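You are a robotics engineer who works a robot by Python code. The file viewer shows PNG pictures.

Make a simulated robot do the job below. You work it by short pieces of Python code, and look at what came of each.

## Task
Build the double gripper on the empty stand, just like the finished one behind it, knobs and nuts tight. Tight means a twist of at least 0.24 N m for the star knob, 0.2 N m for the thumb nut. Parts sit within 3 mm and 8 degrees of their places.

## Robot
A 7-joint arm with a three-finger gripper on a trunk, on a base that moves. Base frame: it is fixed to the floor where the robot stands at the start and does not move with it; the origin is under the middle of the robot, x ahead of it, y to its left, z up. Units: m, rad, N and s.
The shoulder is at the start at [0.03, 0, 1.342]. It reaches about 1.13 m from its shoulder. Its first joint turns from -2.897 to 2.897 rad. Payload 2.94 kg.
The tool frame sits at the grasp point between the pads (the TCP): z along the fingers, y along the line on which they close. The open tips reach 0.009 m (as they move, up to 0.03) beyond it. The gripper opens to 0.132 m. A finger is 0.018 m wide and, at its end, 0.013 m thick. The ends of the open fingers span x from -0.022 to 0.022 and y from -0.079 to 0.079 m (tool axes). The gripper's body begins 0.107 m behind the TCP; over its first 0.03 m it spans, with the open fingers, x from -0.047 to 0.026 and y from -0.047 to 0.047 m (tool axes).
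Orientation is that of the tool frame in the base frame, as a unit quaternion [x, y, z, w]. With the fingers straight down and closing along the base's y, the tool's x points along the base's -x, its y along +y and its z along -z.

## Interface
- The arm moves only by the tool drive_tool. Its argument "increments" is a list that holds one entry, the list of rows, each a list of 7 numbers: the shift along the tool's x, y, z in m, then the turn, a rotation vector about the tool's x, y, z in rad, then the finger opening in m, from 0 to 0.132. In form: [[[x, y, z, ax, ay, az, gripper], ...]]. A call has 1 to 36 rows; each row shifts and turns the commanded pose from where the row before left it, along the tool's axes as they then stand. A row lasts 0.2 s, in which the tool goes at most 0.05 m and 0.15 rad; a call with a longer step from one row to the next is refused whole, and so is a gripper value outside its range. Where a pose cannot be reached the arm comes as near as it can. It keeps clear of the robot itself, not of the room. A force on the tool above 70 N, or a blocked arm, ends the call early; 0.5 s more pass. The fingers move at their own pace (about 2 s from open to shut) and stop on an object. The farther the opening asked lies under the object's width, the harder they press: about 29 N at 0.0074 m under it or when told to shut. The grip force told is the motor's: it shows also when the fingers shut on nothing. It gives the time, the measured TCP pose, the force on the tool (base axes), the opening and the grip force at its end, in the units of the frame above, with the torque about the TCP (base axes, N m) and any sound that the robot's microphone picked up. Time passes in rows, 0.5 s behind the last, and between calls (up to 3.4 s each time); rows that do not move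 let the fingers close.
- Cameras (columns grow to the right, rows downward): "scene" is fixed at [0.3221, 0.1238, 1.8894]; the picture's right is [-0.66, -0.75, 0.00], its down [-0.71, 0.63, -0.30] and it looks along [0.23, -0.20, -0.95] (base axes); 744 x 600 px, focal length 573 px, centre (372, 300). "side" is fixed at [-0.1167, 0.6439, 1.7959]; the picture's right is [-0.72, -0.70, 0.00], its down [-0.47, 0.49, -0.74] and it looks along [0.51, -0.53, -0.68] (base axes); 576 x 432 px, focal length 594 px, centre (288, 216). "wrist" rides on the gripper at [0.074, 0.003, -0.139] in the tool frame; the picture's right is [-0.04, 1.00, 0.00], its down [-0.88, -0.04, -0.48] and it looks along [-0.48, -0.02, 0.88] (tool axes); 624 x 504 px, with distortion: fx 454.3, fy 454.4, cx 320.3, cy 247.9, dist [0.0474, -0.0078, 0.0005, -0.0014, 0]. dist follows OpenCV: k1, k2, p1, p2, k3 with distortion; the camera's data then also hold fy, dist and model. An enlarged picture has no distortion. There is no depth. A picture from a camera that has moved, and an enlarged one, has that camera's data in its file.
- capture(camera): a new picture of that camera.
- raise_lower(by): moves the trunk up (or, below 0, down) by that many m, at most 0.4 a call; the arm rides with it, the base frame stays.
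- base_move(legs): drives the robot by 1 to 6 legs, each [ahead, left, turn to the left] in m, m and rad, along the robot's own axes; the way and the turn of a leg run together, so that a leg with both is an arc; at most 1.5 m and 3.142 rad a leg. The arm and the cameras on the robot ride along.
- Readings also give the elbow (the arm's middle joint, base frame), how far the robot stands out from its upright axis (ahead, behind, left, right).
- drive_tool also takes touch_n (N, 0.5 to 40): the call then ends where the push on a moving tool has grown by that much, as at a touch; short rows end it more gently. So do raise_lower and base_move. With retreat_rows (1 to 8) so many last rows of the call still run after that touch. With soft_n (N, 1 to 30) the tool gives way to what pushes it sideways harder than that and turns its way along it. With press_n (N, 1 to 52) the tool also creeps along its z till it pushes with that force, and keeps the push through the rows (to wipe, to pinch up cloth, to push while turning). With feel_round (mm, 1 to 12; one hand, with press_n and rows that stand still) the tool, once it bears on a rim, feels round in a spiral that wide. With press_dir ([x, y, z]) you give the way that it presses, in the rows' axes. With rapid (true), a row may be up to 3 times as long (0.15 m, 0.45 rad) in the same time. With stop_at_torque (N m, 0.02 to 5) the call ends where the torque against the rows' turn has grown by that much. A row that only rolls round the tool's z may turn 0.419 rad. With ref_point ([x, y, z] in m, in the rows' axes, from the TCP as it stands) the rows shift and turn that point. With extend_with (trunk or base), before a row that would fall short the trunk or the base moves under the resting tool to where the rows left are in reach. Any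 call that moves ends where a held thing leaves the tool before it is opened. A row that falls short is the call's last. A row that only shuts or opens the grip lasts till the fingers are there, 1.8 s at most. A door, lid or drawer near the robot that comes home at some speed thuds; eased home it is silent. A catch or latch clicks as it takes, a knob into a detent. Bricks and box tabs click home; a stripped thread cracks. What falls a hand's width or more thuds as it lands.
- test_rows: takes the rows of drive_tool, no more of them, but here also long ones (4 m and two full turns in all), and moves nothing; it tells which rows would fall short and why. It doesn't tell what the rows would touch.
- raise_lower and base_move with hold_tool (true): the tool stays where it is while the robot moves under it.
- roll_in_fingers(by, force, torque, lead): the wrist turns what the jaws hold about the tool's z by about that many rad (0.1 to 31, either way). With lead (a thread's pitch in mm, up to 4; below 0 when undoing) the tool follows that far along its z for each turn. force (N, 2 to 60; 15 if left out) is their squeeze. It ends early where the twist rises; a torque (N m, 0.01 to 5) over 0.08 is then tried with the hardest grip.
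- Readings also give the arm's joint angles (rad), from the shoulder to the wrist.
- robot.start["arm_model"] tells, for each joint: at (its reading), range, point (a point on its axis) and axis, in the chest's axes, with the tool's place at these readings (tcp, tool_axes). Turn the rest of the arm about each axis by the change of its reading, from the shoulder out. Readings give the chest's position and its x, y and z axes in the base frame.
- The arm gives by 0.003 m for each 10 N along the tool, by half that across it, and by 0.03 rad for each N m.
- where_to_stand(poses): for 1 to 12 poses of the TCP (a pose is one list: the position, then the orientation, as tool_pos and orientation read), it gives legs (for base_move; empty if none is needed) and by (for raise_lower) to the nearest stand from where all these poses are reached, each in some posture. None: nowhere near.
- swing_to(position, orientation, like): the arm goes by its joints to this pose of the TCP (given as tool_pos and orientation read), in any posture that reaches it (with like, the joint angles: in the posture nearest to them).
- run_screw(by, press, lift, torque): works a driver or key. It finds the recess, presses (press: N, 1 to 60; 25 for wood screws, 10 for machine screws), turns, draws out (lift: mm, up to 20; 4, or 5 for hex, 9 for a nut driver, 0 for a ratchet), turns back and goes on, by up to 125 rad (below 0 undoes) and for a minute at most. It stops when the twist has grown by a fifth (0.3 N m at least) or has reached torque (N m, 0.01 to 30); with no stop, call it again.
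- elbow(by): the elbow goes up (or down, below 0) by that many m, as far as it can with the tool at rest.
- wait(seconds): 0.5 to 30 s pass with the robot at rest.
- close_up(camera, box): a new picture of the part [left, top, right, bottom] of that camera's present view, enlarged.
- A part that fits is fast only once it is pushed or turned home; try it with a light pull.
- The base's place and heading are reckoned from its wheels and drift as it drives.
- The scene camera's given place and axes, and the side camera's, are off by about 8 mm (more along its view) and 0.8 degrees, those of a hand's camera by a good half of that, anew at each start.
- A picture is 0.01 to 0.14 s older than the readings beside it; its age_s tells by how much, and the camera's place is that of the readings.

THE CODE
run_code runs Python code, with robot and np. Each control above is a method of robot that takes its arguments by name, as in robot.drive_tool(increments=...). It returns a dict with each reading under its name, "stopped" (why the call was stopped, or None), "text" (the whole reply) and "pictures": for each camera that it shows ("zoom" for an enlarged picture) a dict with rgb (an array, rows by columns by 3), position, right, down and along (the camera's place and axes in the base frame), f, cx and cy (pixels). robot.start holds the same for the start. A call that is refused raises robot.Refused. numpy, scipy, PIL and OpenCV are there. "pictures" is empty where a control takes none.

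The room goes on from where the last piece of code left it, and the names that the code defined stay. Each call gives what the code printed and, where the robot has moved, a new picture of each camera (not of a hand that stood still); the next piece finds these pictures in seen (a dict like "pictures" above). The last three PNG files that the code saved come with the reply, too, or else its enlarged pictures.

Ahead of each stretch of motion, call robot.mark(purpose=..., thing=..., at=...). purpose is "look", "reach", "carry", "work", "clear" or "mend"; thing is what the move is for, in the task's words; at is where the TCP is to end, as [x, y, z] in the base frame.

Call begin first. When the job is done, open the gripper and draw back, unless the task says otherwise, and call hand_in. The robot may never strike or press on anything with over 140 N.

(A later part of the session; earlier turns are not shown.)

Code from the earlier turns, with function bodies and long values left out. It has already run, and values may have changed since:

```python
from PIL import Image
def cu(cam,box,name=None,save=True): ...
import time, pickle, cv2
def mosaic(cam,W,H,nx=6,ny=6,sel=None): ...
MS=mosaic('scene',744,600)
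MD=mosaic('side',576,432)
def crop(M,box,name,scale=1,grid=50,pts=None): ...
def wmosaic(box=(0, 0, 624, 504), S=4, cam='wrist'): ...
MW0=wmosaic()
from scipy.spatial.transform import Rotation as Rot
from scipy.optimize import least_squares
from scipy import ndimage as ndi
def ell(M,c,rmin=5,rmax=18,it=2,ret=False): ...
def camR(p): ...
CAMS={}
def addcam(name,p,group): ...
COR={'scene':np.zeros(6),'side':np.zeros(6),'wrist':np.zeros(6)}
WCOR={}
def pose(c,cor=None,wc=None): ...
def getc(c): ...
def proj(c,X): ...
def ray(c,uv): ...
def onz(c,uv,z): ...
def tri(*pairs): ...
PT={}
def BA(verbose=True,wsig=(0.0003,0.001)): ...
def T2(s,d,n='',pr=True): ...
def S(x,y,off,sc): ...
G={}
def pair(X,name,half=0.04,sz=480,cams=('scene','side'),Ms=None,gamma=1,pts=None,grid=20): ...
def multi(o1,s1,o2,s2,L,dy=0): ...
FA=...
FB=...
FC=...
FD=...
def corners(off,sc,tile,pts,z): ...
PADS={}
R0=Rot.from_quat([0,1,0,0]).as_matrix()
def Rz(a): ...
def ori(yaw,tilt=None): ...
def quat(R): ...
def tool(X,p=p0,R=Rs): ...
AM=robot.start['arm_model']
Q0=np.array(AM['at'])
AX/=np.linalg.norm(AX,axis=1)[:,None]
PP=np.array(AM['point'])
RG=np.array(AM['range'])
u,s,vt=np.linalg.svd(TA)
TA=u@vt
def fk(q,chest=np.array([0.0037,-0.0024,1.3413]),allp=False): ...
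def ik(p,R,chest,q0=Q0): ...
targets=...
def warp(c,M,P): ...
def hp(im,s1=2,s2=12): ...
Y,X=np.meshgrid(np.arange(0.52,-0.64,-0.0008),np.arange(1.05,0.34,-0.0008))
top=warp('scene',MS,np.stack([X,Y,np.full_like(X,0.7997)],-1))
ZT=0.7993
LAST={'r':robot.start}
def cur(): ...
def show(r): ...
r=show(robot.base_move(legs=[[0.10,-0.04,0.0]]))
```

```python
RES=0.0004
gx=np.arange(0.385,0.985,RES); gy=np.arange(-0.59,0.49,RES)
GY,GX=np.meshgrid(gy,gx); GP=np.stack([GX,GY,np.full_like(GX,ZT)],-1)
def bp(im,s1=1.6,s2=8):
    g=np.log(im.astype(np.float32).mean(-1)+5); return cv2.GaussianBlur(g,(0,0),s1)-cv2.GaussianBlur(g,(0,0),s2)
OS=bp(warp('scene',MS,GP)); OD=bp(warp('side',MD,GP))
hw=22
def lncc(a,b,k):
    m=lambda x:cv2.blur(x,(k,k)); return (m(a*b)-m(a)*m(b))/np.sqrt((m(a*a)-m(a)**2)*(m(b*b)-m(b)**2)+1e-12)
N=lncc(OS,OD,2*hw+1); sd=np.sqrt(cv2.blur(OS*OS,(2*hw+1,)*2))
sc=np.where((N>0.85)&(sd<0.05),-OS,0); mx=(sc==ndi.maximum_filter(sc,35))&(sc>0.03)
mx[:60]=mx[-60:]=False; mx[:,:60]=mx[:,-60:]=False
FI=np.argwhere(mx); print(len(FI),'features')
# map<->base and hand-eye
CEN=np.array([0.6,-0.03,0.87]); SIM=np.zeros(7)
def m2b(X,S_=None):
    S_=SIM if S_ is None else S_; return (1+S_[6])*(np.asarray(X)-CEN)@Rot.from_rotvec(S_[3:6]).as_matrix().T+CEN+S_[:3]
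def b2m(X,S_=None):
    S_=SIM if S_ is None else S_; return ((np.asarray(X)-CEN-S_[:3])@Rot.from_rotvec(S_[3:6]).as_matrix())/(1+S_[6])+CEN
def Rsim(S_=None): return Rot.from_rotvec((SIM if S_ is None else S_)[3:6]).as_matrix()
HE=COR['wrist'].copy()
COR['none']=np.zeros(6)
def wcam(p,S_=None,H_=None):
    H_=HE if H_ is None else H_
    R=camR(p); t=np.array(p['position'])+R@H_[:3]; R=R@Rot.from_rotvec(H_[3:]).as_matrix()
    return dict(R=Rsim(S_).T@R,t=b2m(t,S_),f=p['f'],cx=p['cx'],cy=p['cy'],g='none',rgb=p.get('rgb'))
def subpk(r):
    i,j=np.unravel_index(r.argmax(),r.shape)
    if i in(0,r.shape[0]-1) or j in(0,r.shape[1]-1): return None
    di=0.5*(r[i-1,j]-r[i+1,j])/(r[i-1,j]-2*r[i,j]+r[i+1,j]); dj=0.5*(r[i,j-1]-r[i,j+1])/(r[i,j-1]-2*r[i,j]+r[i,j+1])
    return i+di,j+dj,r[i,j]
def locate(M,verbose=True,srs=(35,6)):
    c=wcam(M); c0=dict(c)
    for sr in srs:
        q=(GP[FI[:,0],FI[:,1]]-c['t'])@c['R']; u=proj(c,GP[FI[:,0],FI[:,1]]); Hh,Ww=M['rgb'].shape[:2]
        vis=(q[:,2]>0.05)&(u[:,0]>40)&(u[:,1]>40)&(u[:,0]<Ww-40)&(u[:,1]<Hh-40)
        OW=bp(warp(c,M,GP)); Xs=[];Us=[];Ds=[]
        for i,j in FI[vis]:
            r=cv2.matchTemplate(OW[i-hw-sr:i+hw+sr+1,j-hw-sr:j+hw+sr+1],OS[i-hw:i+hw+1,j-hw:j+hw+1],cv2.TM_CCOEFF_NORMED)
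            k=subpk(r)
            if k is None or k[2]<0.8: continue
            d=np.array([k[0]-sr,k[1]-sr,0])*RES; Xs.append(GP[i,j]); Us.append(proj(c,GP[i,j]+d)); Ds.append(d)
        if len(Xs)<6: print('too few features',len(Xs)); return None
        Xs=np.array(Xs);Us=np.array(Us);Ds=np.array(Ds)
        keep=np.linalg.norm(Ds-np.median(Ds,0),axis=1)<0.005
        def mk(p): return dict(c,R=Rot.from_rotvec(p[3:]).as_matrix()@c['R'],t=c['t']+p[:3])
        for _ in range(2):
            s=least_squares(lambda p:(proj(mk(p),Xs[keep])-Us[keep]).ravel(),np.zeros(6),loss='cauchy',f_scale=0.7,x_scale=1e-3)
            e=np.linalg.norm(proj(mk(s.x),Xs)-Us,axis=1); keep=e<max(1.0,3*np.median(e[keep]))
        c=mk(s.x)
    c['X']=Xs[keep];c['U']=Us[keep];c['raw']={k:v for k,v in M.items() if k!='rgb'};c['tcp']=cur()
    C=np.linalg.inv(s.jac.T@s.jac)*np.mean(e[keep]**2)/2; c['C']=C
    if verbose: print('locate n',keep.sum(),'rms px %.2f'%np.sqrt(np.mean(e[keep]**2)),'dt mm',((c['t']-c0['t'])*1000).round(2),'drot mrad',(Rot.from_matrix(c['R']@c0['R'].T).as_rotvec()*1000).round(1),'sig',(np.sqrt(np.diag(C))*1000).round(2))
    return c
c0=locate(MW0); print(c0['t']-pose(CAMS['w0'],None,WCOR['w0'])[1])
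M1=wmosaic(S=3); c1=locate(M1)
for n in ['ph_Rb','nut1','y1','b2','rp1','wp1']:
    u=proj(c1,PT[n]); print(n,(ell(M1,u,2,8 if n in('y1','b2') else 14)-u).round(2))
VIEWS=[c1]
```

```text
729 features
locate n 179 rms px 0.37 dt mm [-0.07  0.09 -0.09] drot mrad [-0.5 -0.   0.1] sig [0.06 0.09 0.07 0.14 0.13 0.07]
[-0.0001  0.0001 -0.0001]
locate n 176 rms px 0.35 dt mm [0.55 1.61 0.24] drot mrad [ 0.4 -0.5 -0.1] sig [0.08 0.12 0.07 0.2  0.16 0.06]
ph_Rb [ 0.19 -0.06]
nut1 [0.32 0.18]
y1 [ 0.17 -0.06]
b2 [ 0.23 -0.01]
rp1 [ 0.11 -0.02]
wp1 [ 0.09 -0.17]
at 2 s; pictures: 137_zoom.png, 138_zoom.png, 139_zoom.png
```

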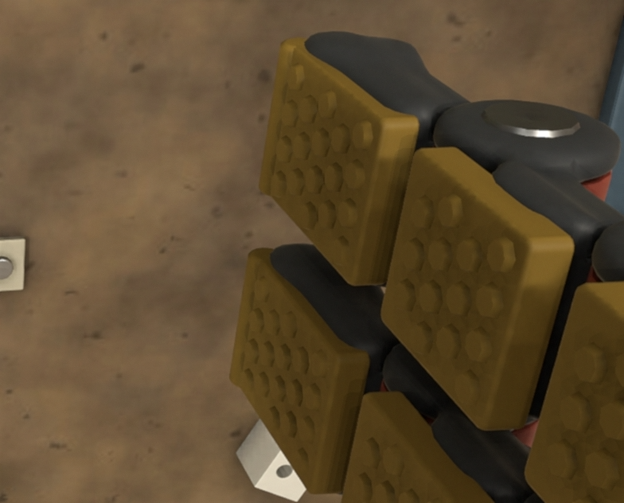

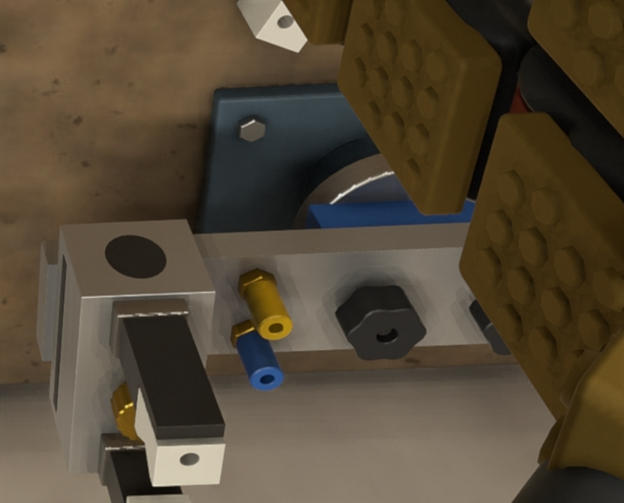

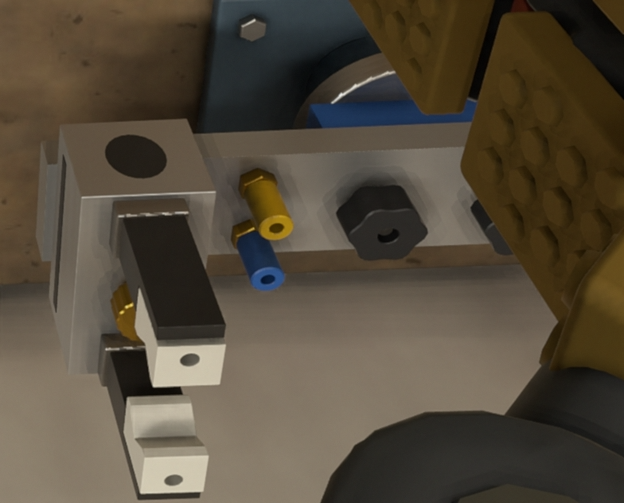

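```python
from scipy.spatial.transform import Slerp
def ang(v): return np.degrees(np.arctan2(v[1],v[0]))
def dirv(a): return np.array([np.cos(np.radians(a)),np.sin(np.radians(a)),0])
def yaw_of(R): return np.degrees(np.arctan2(-R[0,1],R[1,1]))
ENV={}
def box(n,c,yaw,sx,sy,z0,z1): ENV[n]=(np.array([c[0],c[1],(z0+z1)/2]),Rz(np.radians(yaw)),np.array([sx,sy,z1-z0])/2)
box('table',(0.68,-0.05),1.05,0.6,1.1,0.7,ZT); box('wall',(1.09,-0.05),1.05,0.2,3,0,2.5)
box('s_plate',(0.8437,-0.1505),1.2,0.058,0.333,0.85,0.881); box('s_mid',(0.8437,-0.1505),1.2,0.046,0.17,0.88,0.906); box('s_stand',(0.8437,-0.1505),1.2,0.112,0.15,ZT,0.814);box('s_fl',(0.8437,-0.1505),1.2,0.092,0.092,ZT,0.85)
box('s_bR',(0.8467,-0.2861),1.2,0.103,0.052,0.88,0.937); box('s_bL',(0.8407,-0.0148),1.2,0.103,0.052,0.88,0.937)
box('s_fR',(0.8467,-0.2861),1.2,0.096,0.024,0.92,0.98); box('s_fL',(0.8407,-0.0148),1.2,0.096,0.024,0.92,1.0)
box('sign',(0.87,-0.44),1.2,0.06,0.2,ZT,0.86); box('rack',(0.645,-0.424),1.1,0.04,0.2,ZT,0.814); box('H',(0.675,0.305),1.1,0.082,0.215,ZT,0.81)
box('stand',(0.5914,-0.0262),1.1,0.112,0.15,ZT,0.814); box('flange',(0.5914,-0.0262),1.1,0.08,0.08,ZT,0.85); box('studs',(0.5914,-0.0262),1.1,0.008,0.064,ZT,0.895)
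box('spacer',(PT['spL']+PT['spR'])/2,64.9,0.091,0.056,ZT,0.8151)
box('plate',(PT['ph_cL']+PT['ph_cR'])/2,91.5,0.331,0.058,ZT,0.8131); box('plate_sL',G['pl_studL'],91.5,0.008,0.046,ZT,0.867); box('plate_sR',G['pl_studR'],91.5,0.008,0.046,ZT,0.867)
box('B1',PT['B1c'],15.7,0.103,0.052,ZT,0.839);box('B1p',PT['B1c'],15.7,0.1,0.024,ZT,0.864);box('B2',PT['B2c'],102.2,0.103,0.052,ZT,0.839);box('B2p',PT['B2c'],102.2,0.1,0.024,ZT,0.864)
for n in('k1','k2'): box(n,PT[n],0,0.032,0.032,ZT,0.818)
for n in('nut1','nut2'): box(n,PT[n],0,0.025,0.025,ZT,0.815)
for n in('y1','y2','b1','b2'): box(n,PT[n],0,0.0134,0.0134,ZT,0.839)
for n in PADS: box(n,PT[n]+0.0032*dirv(np.degrees(PADS[n])),np.degrees(PADS[n]),0.021,0.0236,ZT,0.825)
FING={'steelA':(np.mean([FA['backL'],FA['backR'],FA['frontL'],FA['frontR']],0),ang(FA['frontL']+FA['botL']+FA['wallL']+FA['backL']-FA['frontR']-FA['botR']-FA['wallR']-FA['backR'])+90,0.869),
 'steelB':((FB['back1']+FB['bot1']+FB['front2']+FB['bot3'])/4,ang(FB['back1']+FB['wall1']+FB['bot1']-FB['back2']-FB['wall2']-FB['bot'])-90,0.869),
 'blackA':((FC['back2']+FC['bot3']+FC['front1']+FC['bot1'])/4,ang(FC['wall1']+FC['front1']+FC['bot1']-FC['wall2']-FC['front2']-FC['bot'])+90,0.849),
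 'blackB':(np.mean([FD['back1'],FD['back2'],FD['front1'],FD['front2']],0),ang(FD['back2']+FD['front2']-FD['back1']-FD['front1'])+90,0.849)}
for n,(c,f,z) in FING.items(): box(n,c,f,0.021,0.0235,ZT,z); print(n,c,f)
def reach(w): return np.interp(w,[0,0.03,0.05,0.07,0.09,0.11,0.132],[0.0295,0.030,0.0295,0.027,0.023,0.017,0.009])
def bpts(x0,x1,y0,y1,z0,z1,d=0.006):
    g=[np.linspace(a,b,max(2,int(abs(b-a)/d)+1)) for a,b in((x0,x1),(y0,y1),(z0,z1))]
    I=np.stack(np.meshgrid(*[np.arange(len(k)) for k in g],indexing='ij'),-1).reshape(-1,3)
    m=((I==0)|(I==np.array([len(k)-1 for k in g]))).any(1); I=I[m]
    return np.c_[g[0][I[:,0]],g[1][I[:,1]],g[2][I[:,2]]]
th=np.linspace(0,2*np.pi,24,endpoint=False)
BODY=np.vstack([bpts(-0.03,0.028,-0.047,0.047,-0.175,-0.107,0.008),bpts(-0.05,-0.026,-0.02,0.02,-0.17,-0.115,0.008),bpts(0.058,0.098,-0.015,0.02,-0.17,-0.125,0.008),bpts(0.026,0.06,-0.006,0.01,-0.175,-0.15,0.008)]+[np.c_[r*np.cos(th),r*np.sin(th),np.full(24,z)] for z,r in[(-0.17,.043),(-0.19,.043),(-0.21,.046),(-0.24,.052),(-0.27,.06),(-0.3,.06)]])
def handpts(w):
    L=reach(w); h=w/2; P=[BODY]
    for sg,x0,x1 in((-1,-.009,.009),(1,-.022,-.004),(1,.004,.022)):
        P+=[bpts(x0,x1,sg*h,sg*(h+.013),L-0.014,L,0.004),bpts(x0,x1,sg*h,sg*(h+.02),L-0.08,L-0.014,0.006)]
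    return np.vstack(P)
def clear(p,R,w,skip=(),extra=None,top=3):
    P=handpts(w)
    if extra is not None: P=np.vstack([P,extra])
    P=P@R.T+p; out=[]
    for n,(c,Rb,h) in ENV.items():
        if n in skip: continue
        q=np.abs((P-c)@Rb)-h; d=np.linalg.norm(np.maximum(q,0),axis=1)+np.minimum(q.max(1),0); out.append((round(float(d.min())*1000,1),n))
    return sorted(out)[:top]
def sstep(x): x=np.clip(x,0,1); return x*x*(3-2*x)
def plan(pts,R1,w1,start=None,rot=(0.05,0.85),grip=(0.05,0.6),vmax=0.22,acc=0.45,rad=0.06,vend=None,vstart=None,w0=None,via_yaw=None):
    """pts in map frame; returns list of (p,R,w) in map frame"""
    p0,R0_=start if start else curm()
    w0=LAST.get('wcmd',LAST['r']['gripper_width']) if w0 is None else w0
    P=[p0]+[np.array(q,float) for q in pts]; D=[P[0]]
    for i in range(1,len(P)-1):
        a,b,c=P[i-1],P[i],P[i+1]; la,lb=np.linalg.norm(b-a),np.linalg.norm(c-b)
        r_=rad[i-1] if hasattr(rad,'__len__') else rad
        ra=min(r_,la*(0.5 if i>1 else 0.7)); rb=min(r_,lb*(0.5 if i<len(P)-2 else 0.7))
        A=b+(a-b)/la*ra; B=b+(c-b)/lb*rb
        for t in np.linspace(0,1,24): D.append((1-t)**2*A+2*t*(1-t)*b+t*t*B)
    D.append(P[-1]); D=np.array(D); s=np.r_[0,np.cumsum(np.linalg.norm(np.diff(D,axis=0),axis=1))]; Lt=max(s[-1],1e-6)
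    n=400; ss=np.linspace(0,Lt,n); Q=np.c_[[np.interp(ss,s,D[:,k]) for k in range(3)]].T
    y0=yaw_of(R0_); y1=yaw_of(R1) if via_yaw is None else via_yaw
    T0=R0_@ori(y0).T; T1=R1@ori(y1).T; sl=Slerp([0,1],Rot.from_matrix([T0,T1]))
    fr=lambda x:sstep((x/Lt-rot[0])/(rot[1]-rot[0]))
    tot=np.hypot(np.radians(y1-y0),np.linalg.norm(Rot.from_matrix(T1@T0.T).as_rotvec()))
    dth=np.abs(np.gradient(fr(ss),ss))*tot
    v=np.minimum(vmax,0.68/np.maximum(dth,1e-9))
    if vend: v=np.where(Lt-ss<vend[0],np.minimum(v,vend[1]),v)
    if vstart: v=np.where(ss<vstart[0],np.minimum(v,vstart[1]),v)
    v[0]=v[-1]=0; ds=ss[1]
    for i in range(1,n): v[i]=min(v[i],np.sqrt(v[i-1]**2+2*acc*ds))
    for i in range(n-2,-1,-1): v[i]=min(v[i],np.sqrt(v[i+1]**2+2*acc*0.7*ds))
    t=np.r_[0,np.cumsum(2*ds/(v[1:]+v[:-1]))]; k=max(1,int(np.ceil(t[-1]/0.2)))
    sk=np.interp(np.arange(1,k+1)/k*t[-1],t,ss); out=[]
    for x in sk:
        f=float(fr(x)); g=float(np.clip((x/Lt-grip[0])/(grip[1]-grip[0]),0,1))
        out.append((np.array([np.interp(x,ss,Q[:,j]) for j in range(3)]),sl(f).as_matrix()@ori(y0+f*(y1-y0)),w0+g*(w1-w0)))
    return out
def curm():
    p,R=cur(); return b2m(p),Rsim().T@R
def rows_of(tr,start=None):
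    p,R=start if start else curm(); rows=[]
    for q,Q,w in tr:
        rows.append([*(R.T@(q-p)*(1+SIM[6])),*Rot.from_matrix(R.T@Q).as_rotvec(),float(np.clip(w,0,0.132))]); p,R=q,Q
    return [[float(x) for x in r] for r in rows]
def check(tr,skip=(),extra=None,test=True):
    best={}
    for i,(p,R,w) in enumerate(tr):
        for d,n in clear(p,R,w,skip,extra):
            if n not in best or d<best[n][0]: best[n]=(d,i)
    print('rows',len(tr),'clear',sorted([(d,n,i) for n,(d,i) in best.items()])[:5])
    if test: print('  test:',robot.test_rows(increments=[rows_of(tr)[:36]])['text'][:400])
SP=(PT['spL']+PT['spR'])/2; ysp=ang(PT['spL']-PT['spR']); print(SP,ysp)
tr=plan([[0.80,0.20,1.02],[SP[0],SP[1],0.885]],ori(ysp),0.076,rad=0.12)
check(tr)
for p,R in [([0.837,0.247,0.83],ori(65)),([0.765,-0.48,0.86],ori(-25)),([0.94,-0.25,0.83],ori(0,[-12,-5,0])),([0.42,0.16,0.835],ori(28)),([0.438,-0.256,0.83],ori(91))]:
    print(robot.test_rows(increments=[rows_of([(np.array(p),R,0.05)])])['text'][:500])
```

```text
steelA [ 0.7644 -0.481   0.8568] 154.60312266888513
steelB [ 0.7489 -0.372   0.8281] -90.19193804458979
blackA [ 0.7373 -0.0741  0.8181] 103.42312965360011
blackB [0.4234 0.1613 0.837 ] 208.22803385754548
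[0.8374 0.2473 0.8151] 64.87274044476914
rows 23 clear [(45.2, 'spacer', 22), (50.5, 's_fL', 13), (59.9, 'table', 22), (62.5, 'B1', 21), (65.0, 'B1p', 20)]
  test: every row is in reach
every row is in reach
every row is in reach
every row is in reach
every row is in reach
every row is in reach
at 2 s; pictures: scene, wrist, side
```

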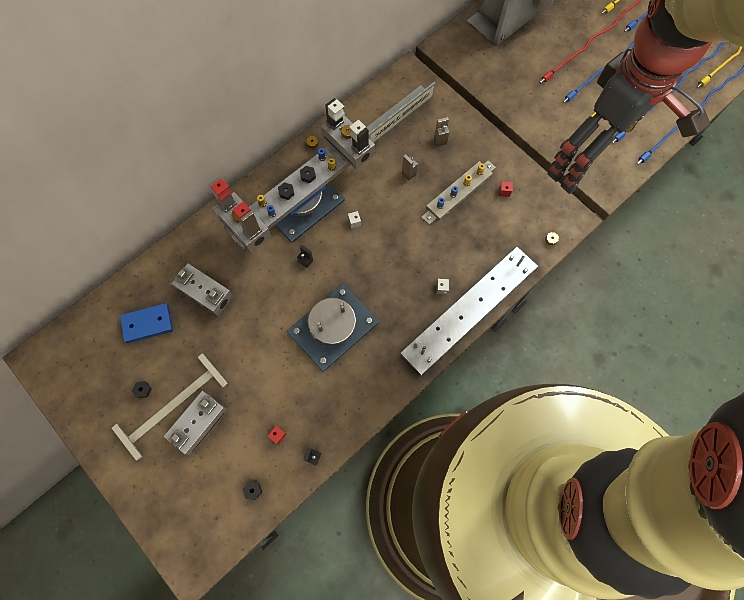

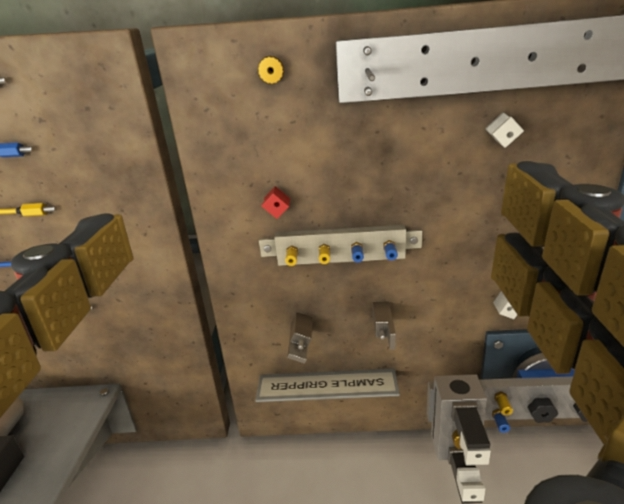

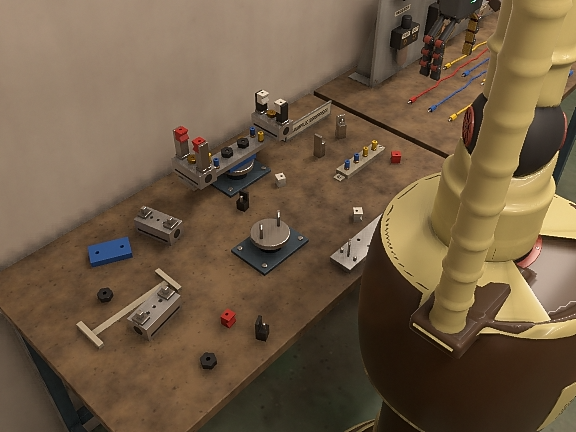

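```python
LOG=[]
def run(tr,start=None,**kw):
    rows=rows_of(tr,start); r=None
    for i in range(0,len(rows),36):
        r=robot.drive_tool(increments=[rows[i:i+36]],**kw)
        if r['stopped']: break
    LAST['wcmd']=tr[-1][2]; LAST['cmd']=(tr[-1][0].copy(),tr[-1][1].copy()); show(r); p,R=curm()
    print('   map p',p,'yaw %.2f'%yaw_of(R),'err mm',((p-tr[-1][0])*1000).round(1),'rot err mrad',(Rot.from_matrix(R@tr[-1][1].T).as_rotvec()*1000).round(1),'q',r['joint angles'],'chest z',r['chest position'][2])
    LOG.append(r['text']); return r
def mark(purpose,thing,at): robot.mark(purpose=purpose,thing=thing,at=[float(round(x,4)) for x in m2b(np.array(at,float))])
def blank():
    pass
mark('reach','blue spacer',[SP[0],SP[1],0.83])
r=run(tr)
M2=wmosaic(S=3); c2=locate(M2); VIEWS.append(c2)
crop(M2,[0,0,1872,1512],'s1',0.6,200)
```

```text
t 7.7 p [0.835  0.2494 0.8886] yaw 64.84 zaxis [-0.0028  0.0006 -1.    ] F [0.0, 0.4, 0.7] T [0.0, -0.02, -0.02] w 0.0756 gf 0.0 stop None
    ["joints allow a turn about the tool's z of: [3.665, -2.269]"]
   map p [0.835  0.2494 0.8886] yaw 64.84 err mm [-2.4  2.1  3.6] rot err mrad [ 0.6  2.8 -0.6] q [-0.393, 1.124, 0.344, 0.873, 0.002, 0.794, -0.742] chest z 1.3411
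locate n 66 rms px 0.39 dt mm [-4.75  0.35  0.93] drot mrad [-0.1 -1.1  0.5] sig [0.09 0.05 0.03 0.17 0.33 0.11]
at 8 s; pictures: scene, wrist, side, s1.png
```

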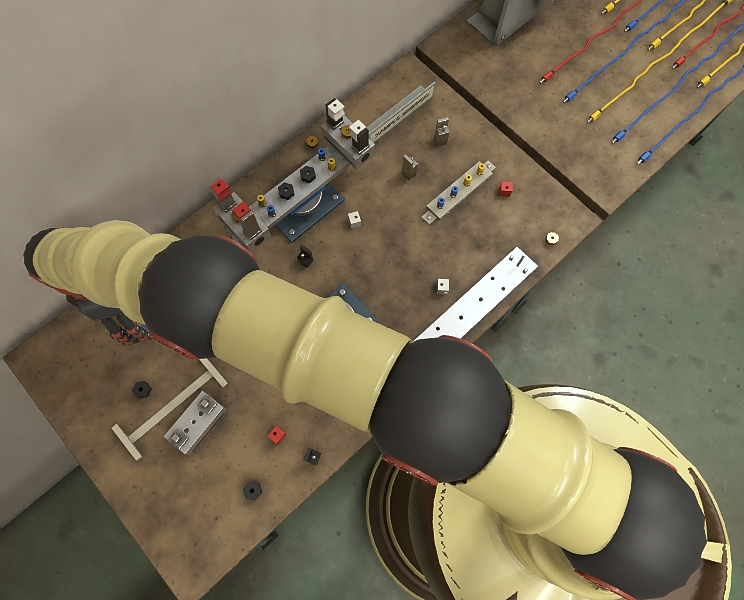

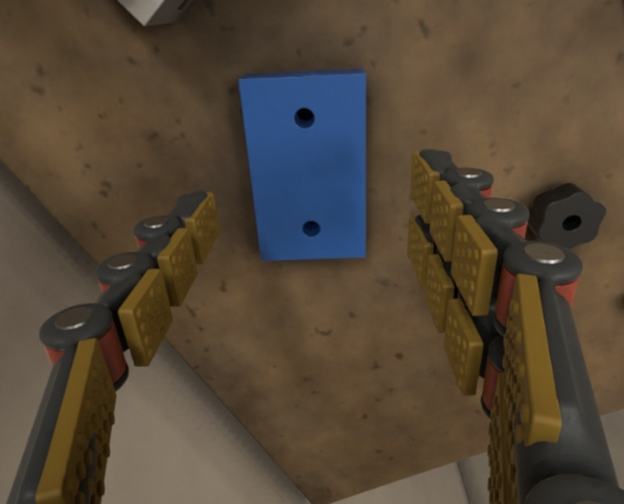

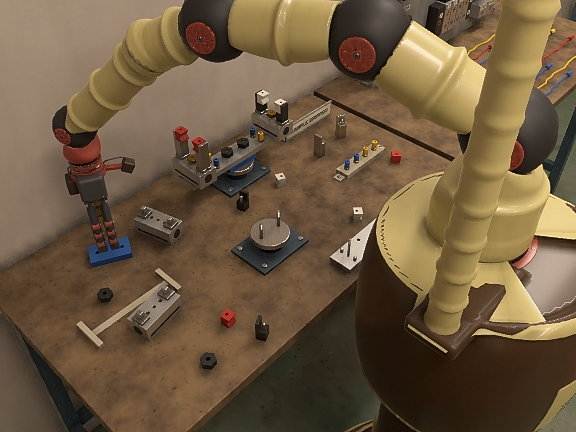

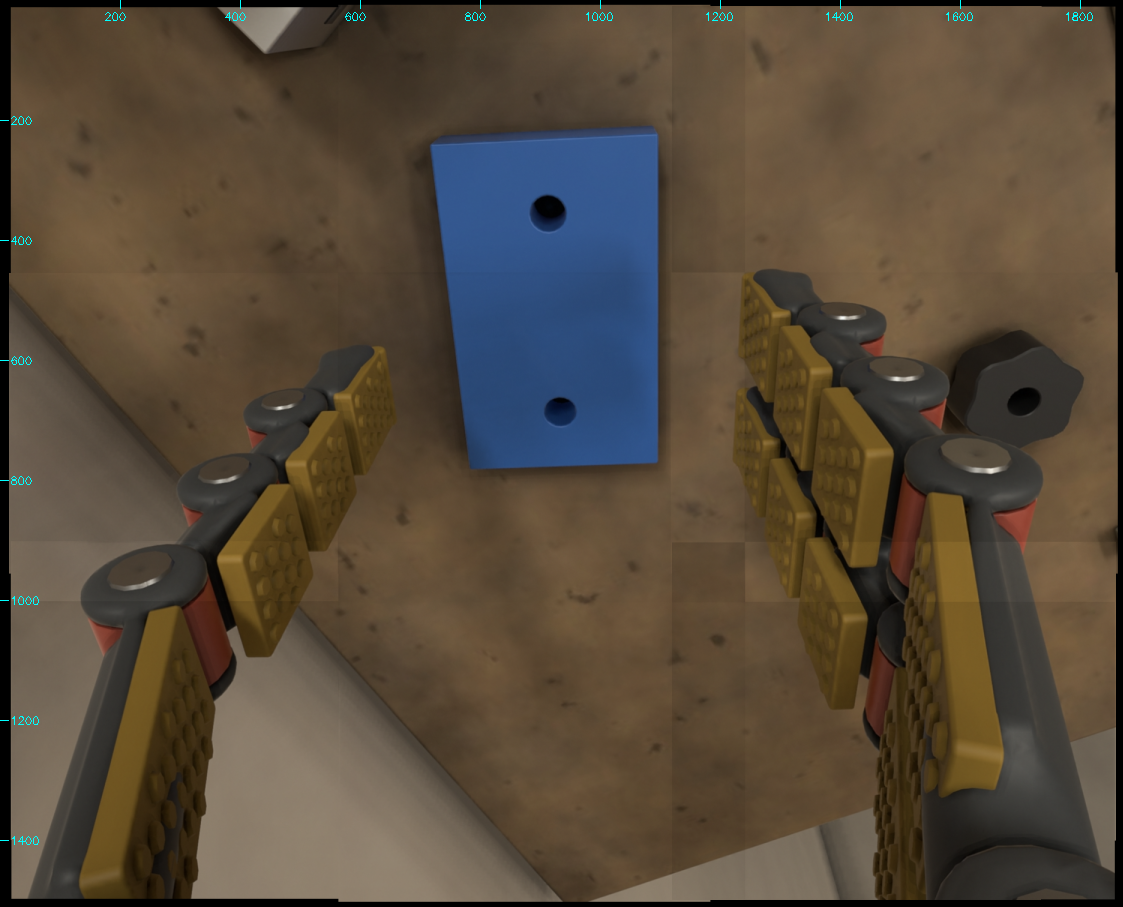

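```python
def calib(verbose=True):
    global SIM,HE
    def res(p):
        S_,H_=p[:7],p[7:13]; out=[]
        for c in VIEWS:
            q=wcam(c['raw'],S_,H_)
            out+=[(q['t']-c['t'])/0.0005,Rot.from_matrix(q['R']@c['R'].T).as_rotvec()/0.0015]
        out+=[S_/np.array([.004,.004,.005,.003,.003,.008,.005]),H_/np.array([.003,.003,.004,.008,.008,.008])]
        for fn in CEXTRA: out.append(np.atleast_1d(fn(S_,H_)))
        return np.concatenate(out)
    s=least_squares(res,np.r_[SIM,HE],x_scale=1e-3,loss='soft_l1',f_scale=2)
    SIM=s.x[:7].copy();HE=s.x[7:].copy()
    if verbose:
        print('SIM',(SIM*1000).round(2),'HE',(HE*1000).round(2)); print('sig',(np.sqrt(np.diag(np.linalg.inv(s.jac.T@s.jac)))*1000).round(2))
        print((s.fun[:6*len(VIEWS)].reshape(-1,6)*[.5,.5,.5,1.5,1.5,1.5]).round(1)[-8:])
CEXTRA=[]
calib()
def cam_in_tool(c):
    p,R=c['tcp']; return R.T@(np.array(c['raw']['position'])-p),R.T@camR(c['raw'])
for c in [c1,c2]: print(cam_in_tool(c))
def fixed_zoom(cam,X,half=0.05):
    c=CAMS[cam]; u=proj(cam,X)/6; W,H=(744,600) if cam=='scene' else (576,432)
    w,h=W//6,H//6; x0=int(np.clip(u[0]-w/2,0,W-w)); y0=int(np.clip(u[1]-h/2,0,H-h))
    p=robot.close_up(camera=cam,box=[x0,y0,x0+w,y0+h])['pictures']['zoom']
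    return dict(c,f=p['f'],cx=p['cx'],cy=p['cy'],rgb=p['rgb'])
zs=fixed_zoom('side',curm()[0]+[0,0,0.0]); zs2=fixed_zoom('side',curm()[0]+[0,0,0.14])
Image.fromarray(np.hstack([crop(zs,[0,0,576,432],None,1.5,50),crop(zs2,[0,0,576,432],None,1.5,50)])).save('s1.png')
Image.fromarray(np.hstack([crop(M2,[380,540,700,860],None,2.3,50),crop(M2,[1190,420,1510,900],None,2.3,50)[:736]])).save('s2.png')
```

```text
SIM [ 1.23  0.5   0.27  0.26  0.55 -4.43  2.5 ] HE [  2.76   0.03   0.23   4.27 -13.6   -1.44]
sig [1.75 1.82 3.06 1.29 1.46 3.41 2.59 2.1  2.29 2.94 1.44 2.13 3.27]
[[-0.1 -0.  -0.  -0.4 -0.3  0.3]
 [ 0.1  0.   0.   0.2  0.7 -0.2]]
(array([ 0.074 ,  0.0046, -0.1391]), array([[-0.0438, -0.8783, -0.4761],
       [ 0.999 , -0.0387, -0.0205],
       [-0.0004, -0.4766,  0.8791]]))
(array([ 0.0732,  0.0037, -0.1381]), array([[-0.0443, -0.8787, -0.4754],
       [ 0.999 , -0.039 , -0.0211],
       [ 0.    , -0.4758,  0.8795]]))
at 8 s; pictures: s1.png, s2.png
```

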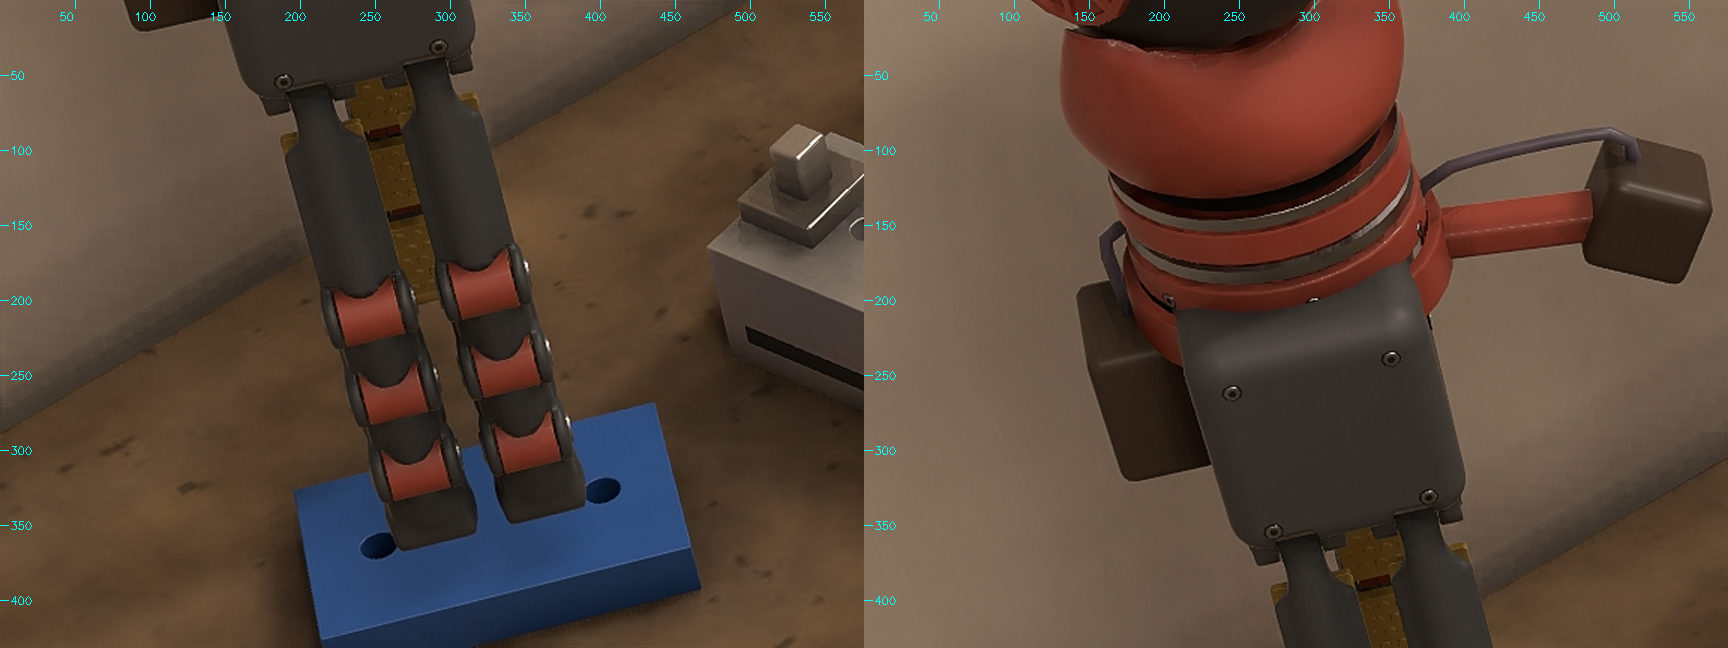

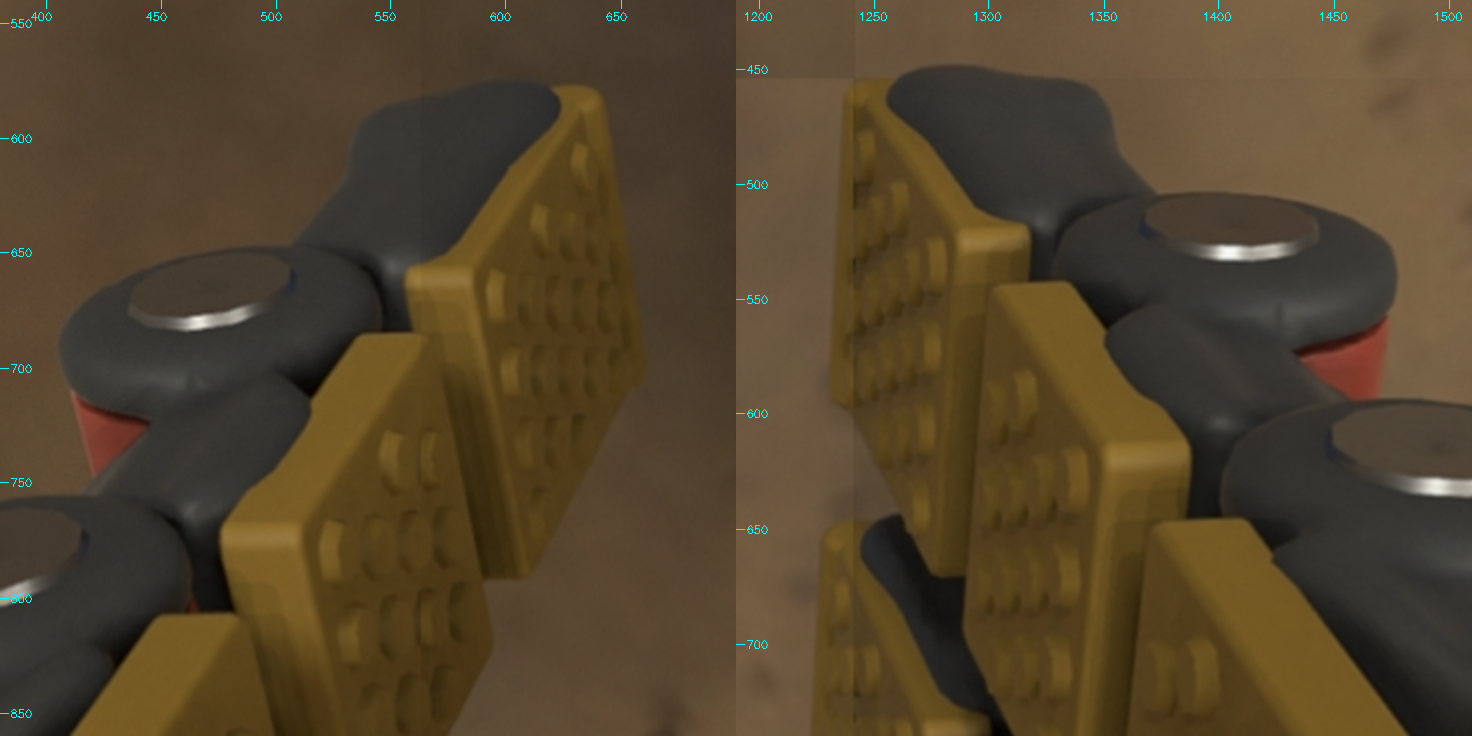

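```python
RCN=np.mean([cam_in_tool(c)[1] for c in (c0,c1,c2) if c is not c0],0); u,s,vt=np.linalg.svd(RCN); RCN=u@vt
TCN=np.array([0.074,0.0035,-0.139])
def tcp_of(c,H_=None):
    H_=HE if H_ is None else H_
    Rc=RCN@Rot.from_rotvec(H_[3:]).as_matrix(); tc=TCN+RCN@H_[:3]
    R=c['R']@Rc.T; return c['t']-R@tc/(1+SIM[6]),R
def in_tool(c,X):
    p,R=tcp_of(c); return (np.asarray(X)-p)@R*(1+SIM[6])
def on_tool_plane(c,uv,ax,val):
    p,R=tcp_of(c); t,d=ray(c,uv); t=R.T@(t-p); d=R.T@d; return t+d*(val-t[ax])/d[ax]
SCR=[T2(np.array(a),np.array(b),pr=False) for a,b in [((3824,1094),(2843.6,205)),((3955,1209),(2940,240)),((3918.6,985.7),(2871.4,81.4)),((4058.6,1105.7),(2971.4,115))]]
print(in_tool(c0,SCR))
TT=[tri((c0,a),('side',b)) for a,b in [(S(271,199,(0,500),.55),S(563,658,(2600,0),1.4)),(S(297,292,(0,500),.55),S(498,633,(2600,0),1.4))]]
print('thumb tip open',in_tool(c0,TT))
a=lambda x,y:S(x,y,(380,540),2.3); b=lambda x,y:S(x-736,y,(1190,420),2.3)
for n,u1,u2,dx in [('pad prox corner',a(472,270),b(958,228),0),('pad2 prox',a(298,526),b(1106,445),0),('tip',a(600,90),b(846,85),0),('cap',a(210,286),b(1230,220),0.0015)]:
    print(n,on_tool_plane(c2,u1,0,0.009+dx),on_tool_plane(c2,u2,0,0.022+dx))
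print('far tip corners',on_tool_plane(c2,a(646,380),0,-0.009),on_tool_plane(c2,b(831,400),0,0.004),on_tool_plane(c2,b(822,527),0,-0.004))
print('outer tip',on_tool_plane(c2,a(365,115),0,0.008),on_tool_plane(c2,b(1098,88),0,0.021))
print('joint outer',on_tool_plane(c2,a(59,350),0,0.008),on_tool_plane(c2,b(1396,275),0,0.021))
X=tri((c2,b(1230,220)),(zs,S(568,424,(0,0),1.5))); print('cap tri',in_tool(c2,X))
X=tri((c2,b(1098,88)),(zs,S(583,506,(0,0),1.5))); print('outer tip tri',in_tool(c2,X))
print('screws now',proj(zs,np.array([tcp_of(c2)[0]+tcp_of(c2)[1]@q/(1+SIM[6]) for q in in_tool(c0,SCR)[:2]]))*1.5)
print(tcp_of(c2)[0],curm()[0],tcp_of(c2)[1][:,2],yaw_of(tcp_of(c2)[1]))
```

```text
[[-0.015   0.0441 -0.1209]
 [ 0.0191  0.0443 -0.1209]
 [-0.0151  0.0438 -0.1608]
 [ 0.0189  0.0439 -0.1608]]
thumb tip open [[ 0.0121 -0.068   0.0066]
 [-0.0056 -0.0681  0.0068]]
pad prox corner [ 0.009  -0.0431  0.0072] [0.022  0.0384 0.0082]
pad2 prox [ 0.009  -0.0438 -0.0195] [ 0.022  0.039 -0.019]
tip [ 0.009  -0.042   0.0323] [0.022  0.037  0.0326]
cap [ 0.0105 -0.055   0.0032] [0.0235 0.05   0.0034]
far tip corners [-0.009  -0.0417  0.0305] [0.004  0.0367 0.0308] [-0.004   0.0365  0.0308]
outer tip [ 0.008  -0.0561  0.0325] [0.021  0.0511 0.0333]
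joint outer [ 0.008  -0.0627  0.0017] [0.021  0.0575 0.0019]
cap tri [ 0.0254  0.0482 -0.0026]
outer tip tri [0.0237 0.0488 0.0243]
screws now [[282.8007  81.2376]
 [437.8973  46.6047]]
[0.8321 0.2499 0.8874] [0.8319 0.2492 0.8883] [-0.0015 -0.0003 -1.    ] 65.0864784152153
at 8 s; pictures: none, as the robot has not moved
```

```python
FEAT2=[(a(472,270),b(958,228),0),(a(298,526),b(1106,445),0),(a(600,90),b(846,85),0),(a(210,286),b(1230,220),0.0015)]
def otp(c,uv,ax,val,H_):
    p,R=tcp_of(c,H_); t,d=ray(c,uv); t=R.T@(t-p); d=R.T@d; return t+d*(val-t[ax])/d[ax]
def cx1(S_,H_):
    p,R=tcp_of(c0,H_); s=(np.array(SCR)-p)@R; t=(np.array(TT)-p)@R
    out=[s[:,0].mean()/0.0002,t[:,0].mean()/0.001,(t[:,1].mean()+0.0661)/0.0006,(t[:,2].mean()-0.0085)/0.0006]
    for u1,u2,dx in FEAT2:
        A=otp(c2,u1,0,0.009+dx,H_);B=otp(c2,u2,0,0.022+dx,H_); out.append((A[1]+B[1])/2/0.0003)
    return np.array(out)
CEXTRA=[cx1]; calib(); print(cx1(SIM,HE))
for n,u1,u2,dx in [('pad prox corner',a(472,270),b(958,228),0),('pad2 prox',a(298,526),b(1106,445),0),('tip',a(600,90),b(846,85),0),('cap',a(210,286),b(1230,220),0.0015)]:
    print(n,on_tool_plane(c2,u1,0,0.009+dx),on_tool_plane(c2,u2,0,0.022+dx))
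print('far tip corners',on_tool_plane(c2,a(646,380),0,-0.009),on_tool_plane(c2,b(831,400),0,0.004),on_tool_plane(c2,b(822,527),0,-0.004))
print('outer tip',on_tool_plane(c2,a(365,115),0,0.008),on_tool_plane(c2,b(1098,88),0,0.021))
print('joint outer',on_tool_plane(c2,a(59,350),0,0.008),on_tool_plane(c2,b(1396,275),0,0.021))
X=tri((c2,b(1230,220)),(zs,S(568,424,(0,0),1.5))); print('cap tri',in_tool(c2,X))
X=tri((c2,b(1098,88)),(zs,S(583,506,(0,0),1.5))); print('outer tip tri',in_tool(c2,X))
print(tcp_of(c2)[0],curm()[0],tcp_of(c2)[1][:,2],yaw_of(tcp_of(c2)[1]))
# overlay of a finger model
def toolpts(c,Q):
    p,R=tcp_of(c); return p+np.asarray(Q)@R.T/(1+SIM[6])
Q=[[x,y,0.0275] for x in(-.022,-.004,.004,.022) for y in(0.0378,0.0508)]+[[x,y,0.0275] for x in(-.009,.009) for y in(-0.0378,-0.0508)]
Image.fromarray(np.hstack([crop(zs,[200,240,440,400],None,3,50,pts=proj(zs,toolpts(c2,Q))),crop(M2,[480,400,1480,800],None,1.2,100,pts=proj(c2,toolpts(c2,Q)))])).save('s1.png')
```

```text
SIM [ 1.46  2.69 -1.16  0.03  0.71 -0.48  1.38] HE [  4.76   1.01   2.75   4.34 -11.7   -5.  ]
sig [0.52 0.47 0.76 1.13 1.38 1.17 0.94 0.26 0.34 0.55 1.32 1.38 1.76]
[[-0.   0.   0.  -0.1 -0.4  0.4]
 [ 0.1  0.  -0.   0.3  0.6 -0.1]]
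[ 0.2702  0.8799  0.6651 -0.3365  0.1711 -0.0179 -0.3079 -0.1917]
pad prox corner [ 0.009  -0.0392  0.0038] [0.022  0.0393 0.0043]
pad2 prox [ 0.009  -0.0399 -0.0221] [ 0.022   0.0399 -0.0219]
tip [ 0.009  -0.0381  0.028 ] [0.022  0.038  0.0278]
cap [ 0.0105 -0.0506 -0.0004] [ 0.0235  0.0505 -0.0003]
far tip corners [-0.009  -0.0381  0.0275] [0.004  0.038  0.0277] [-0.004   0.0379  0.0281]
outer tip [ 0.008  -0.0517  0.0281] [0.021  0.0516 0.0287]
joint outer [ 0.008  -0.0581 -0.0017] [ 0.021   0.0578 -0.0015]
cap tri [ 0.0235  0.0503 -0.001 ]
outer tip tri [0.0218 0.0509 0.0258]
[0.8332 0.2471 0.889 ] [0.8331 0.2464 0.8899] [-0.0015 -0.0002 -1.    ] 64.85501564259066
at 8 s; pictures: s1.png
```

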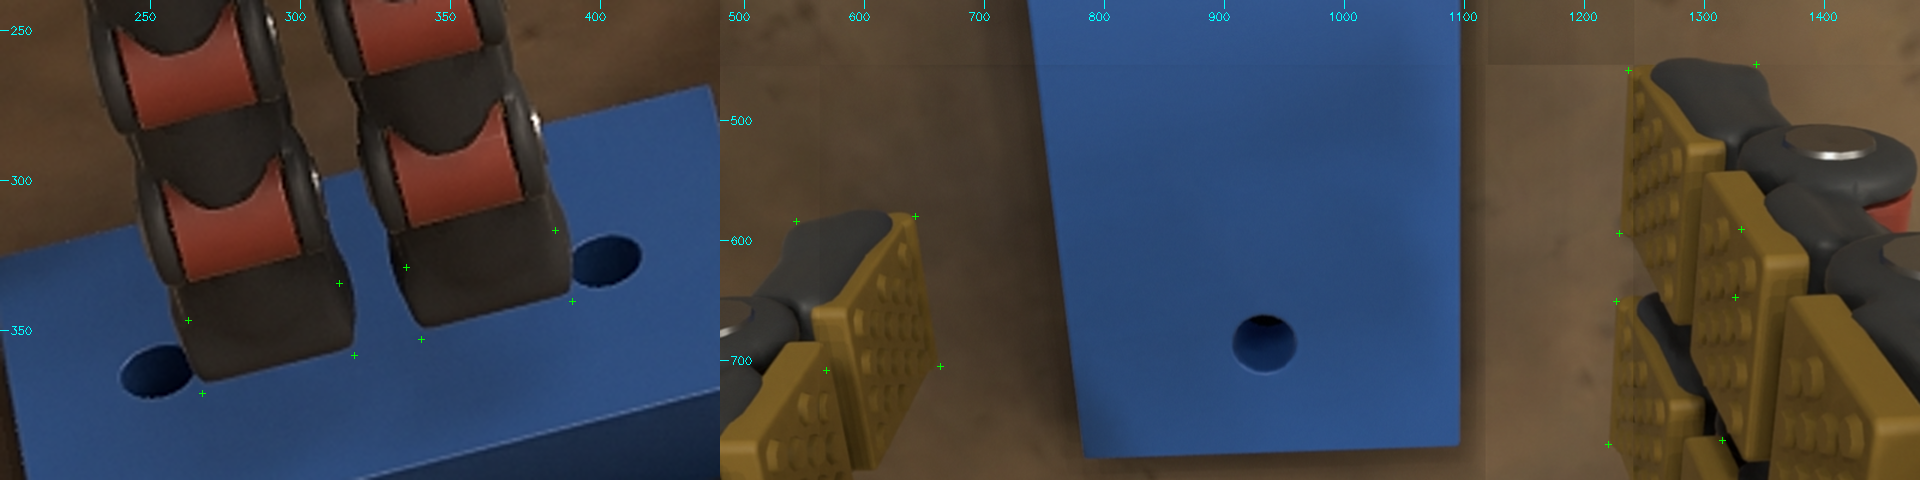

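```python
def reach(w): return 0.030-(0.06-np.sqrt(0.06**2-(w/2-0.0203)**2))
def handpts(w):
    L=reach(w); h=w/2; P=[BODY]
    for sg,x0,x1 in((-1,-.009,.009),(1,-.022,-.004),(1,.004,.022)):
        P+=[bpts(x0,x1,sg*h,sg*(h+.013),L-0.02,L,0.004),bpts(x0-.001,x1+.001,sg*h,sg*(h+.021),L-0.085,L-0.021,0.006)]
    return np.vstack(P)
p1,R1=c1['tcp']; dt=R1.T@(np.array([SP[0],SP[1],0.885])-p1)
pa,Ra=tcp_of(c1);pb,Rb=tcp_of(c2); d=m2b(pb)-m2b(pa)
print('actual',d,'read',c2['tcp'][0]-p1); print('if R0',R0@dt,' if cam R',Rsim()@Ra@dt,' if read',R1@dt)
print('R cam start vs R0',Rot.from_matrix(Rsim()@Ra@R0.T).as_rotvec()*1000,'read vs R0',Rot.from_matrix(R1@R0.T).as_rotvec()*1000)
Rc=R0@R1.T@ori(ysp); print('end: cam vs cmd(R0)',Rot.from_matrix(Rsim()@Rb@Rc.T).as_rotvec()*1000)
p,R=tcp_of(c0); print('c0',m2b(p)-np.array(robot.start['tool_pos']),Rot.from_matrix(Rsim()@R@R0.T).as_rotvec()*1000)
```

```text
actual [ 0.3821  0.6875 -0.284 ] read [ 0.382  0.688 -0.283]
if R0 [ 0.3841  0.6861 -0.2864]  if cam R [ 0.3845  0.6859 -0.2863]  if read [ 0.3844  0.6859 -0.2866]
R cam start vs R0 [ 2.3293  3.9213 -2.1447] read vs R0 [ 2.  4. -2.]
end: cam vs cmd(R0) [ 1.8043  6.1949 -2.7868]
c0 [-0.0014 -0.0006  0.0002] [ 1.2     2.0805 -0.7166]
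at 8 s; pictures: none, as the robot has not moved
```

```python
def look(S_=3,add=True,name=None,sc=0.5):
    M=wmosaic(S=S_); c=locate(M)
    if c is not None:
        p,R=tcp_of(c); pm,Rm=curm()
        print('   cam tcp',p,'yaw %.2f'%yaw_of(R),'z',R[:,2],'read-cam mm',((pm-p)*1000).round(1))
        LAST['cam']=(LAST['r']['t'],p,R)
        if add: VIEWS.append({k:v for k,v in c.items() if k!='rgb'})
    else:
        c=wcam(M); c['tcp']=cur(); c['raw']={k:v for k,v in M.items() if k!='rgb'}
    if name: crop(c,[0,0,624*S_,504*S_],name,sc,200)
    else: Image.fromarray(np.zeros((8,8,3),np.uint8)).save('none.png')
    return c
def here():
    if 'cam' in LAST and LAST['cam'][0]==LAST['r']['t']: return LAST['cam'][1],LAST['cam'][2]
    return curm()
LAST['cam']=(LAST['r']['t'],*tcp_of(c2))
def grip_row(tr,w,n=1): return tr+[(tr[-1][0],tr[-1][1],w)]*n
st=here(); tgt=np.array([SP[0],SP[1],0.832])
tr=plan([tgt+[0,0,0.03],tgt],ori(ysp),0.068,start=st,rot=(0,0.5),grip=(0,0.5),vmax=0.08,acc=0.25,rad=0.02)
check(tr,test=False)
r=run(grip_row(tr,0.047),start=st)
c3=look(name='s1')
for n in('spL','spR'):
    u=ell(c3,proj(c3,PT[n]),15,60); X=onz(c3,u,PT[n][2]); print(n,(X-PT[n])*1000,in_tool(c3,X))
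```

```text
rows 6 clear [(4.3, 'table', 5), (6.0, 'spacer', 3), (53.5, 'k1', 5), (59.1, 'B1', 1)]
t 10.0 p [0.8397 0.2489 0.8299] yaw 64.68 zaxis [ 0.0043 -0.0068 -1.    ] F [0.6, -1.5, 1.2] T [0.0, 0.01, 0.02] w 0.0466 gf 0.0 stop None
    ["joints allow a turn about the tool's z of: [3.665, -2.269]"]
   map p [0.8378 0.2459 0.8313] yaw 64.71 err mm [ 0.5 -1.3 -0.7] rot err mrad [-6.8 -5.  -2.9] q [-0.391, 1.258, 0.321, 0.777, -0.007, 0.778, -0.737] chest z 1.341
locate n 18 rms px 0.38 dt mm [0.42 0.06 0.29] drot mrad [-0.4  1.3 -0.8] sig [0.1  0.06 0.04 0.26 0.45 0.19]
   cam tcp [0.8384 0.2461 0.8314] yaw 64.79 z [ 0.0025 -0.0047 -1.    ] read-cam mm [-0.6 -0.1 -0.1]
spL [0.6704 1.1023 0.    ] [-0.0299  0.0014  0.0163]
spR [-0.553   0.1645  0.    ] [0.0274 0.002  0.0164]
at 10 s; pictures: scene, wrist, side, s1.png
```

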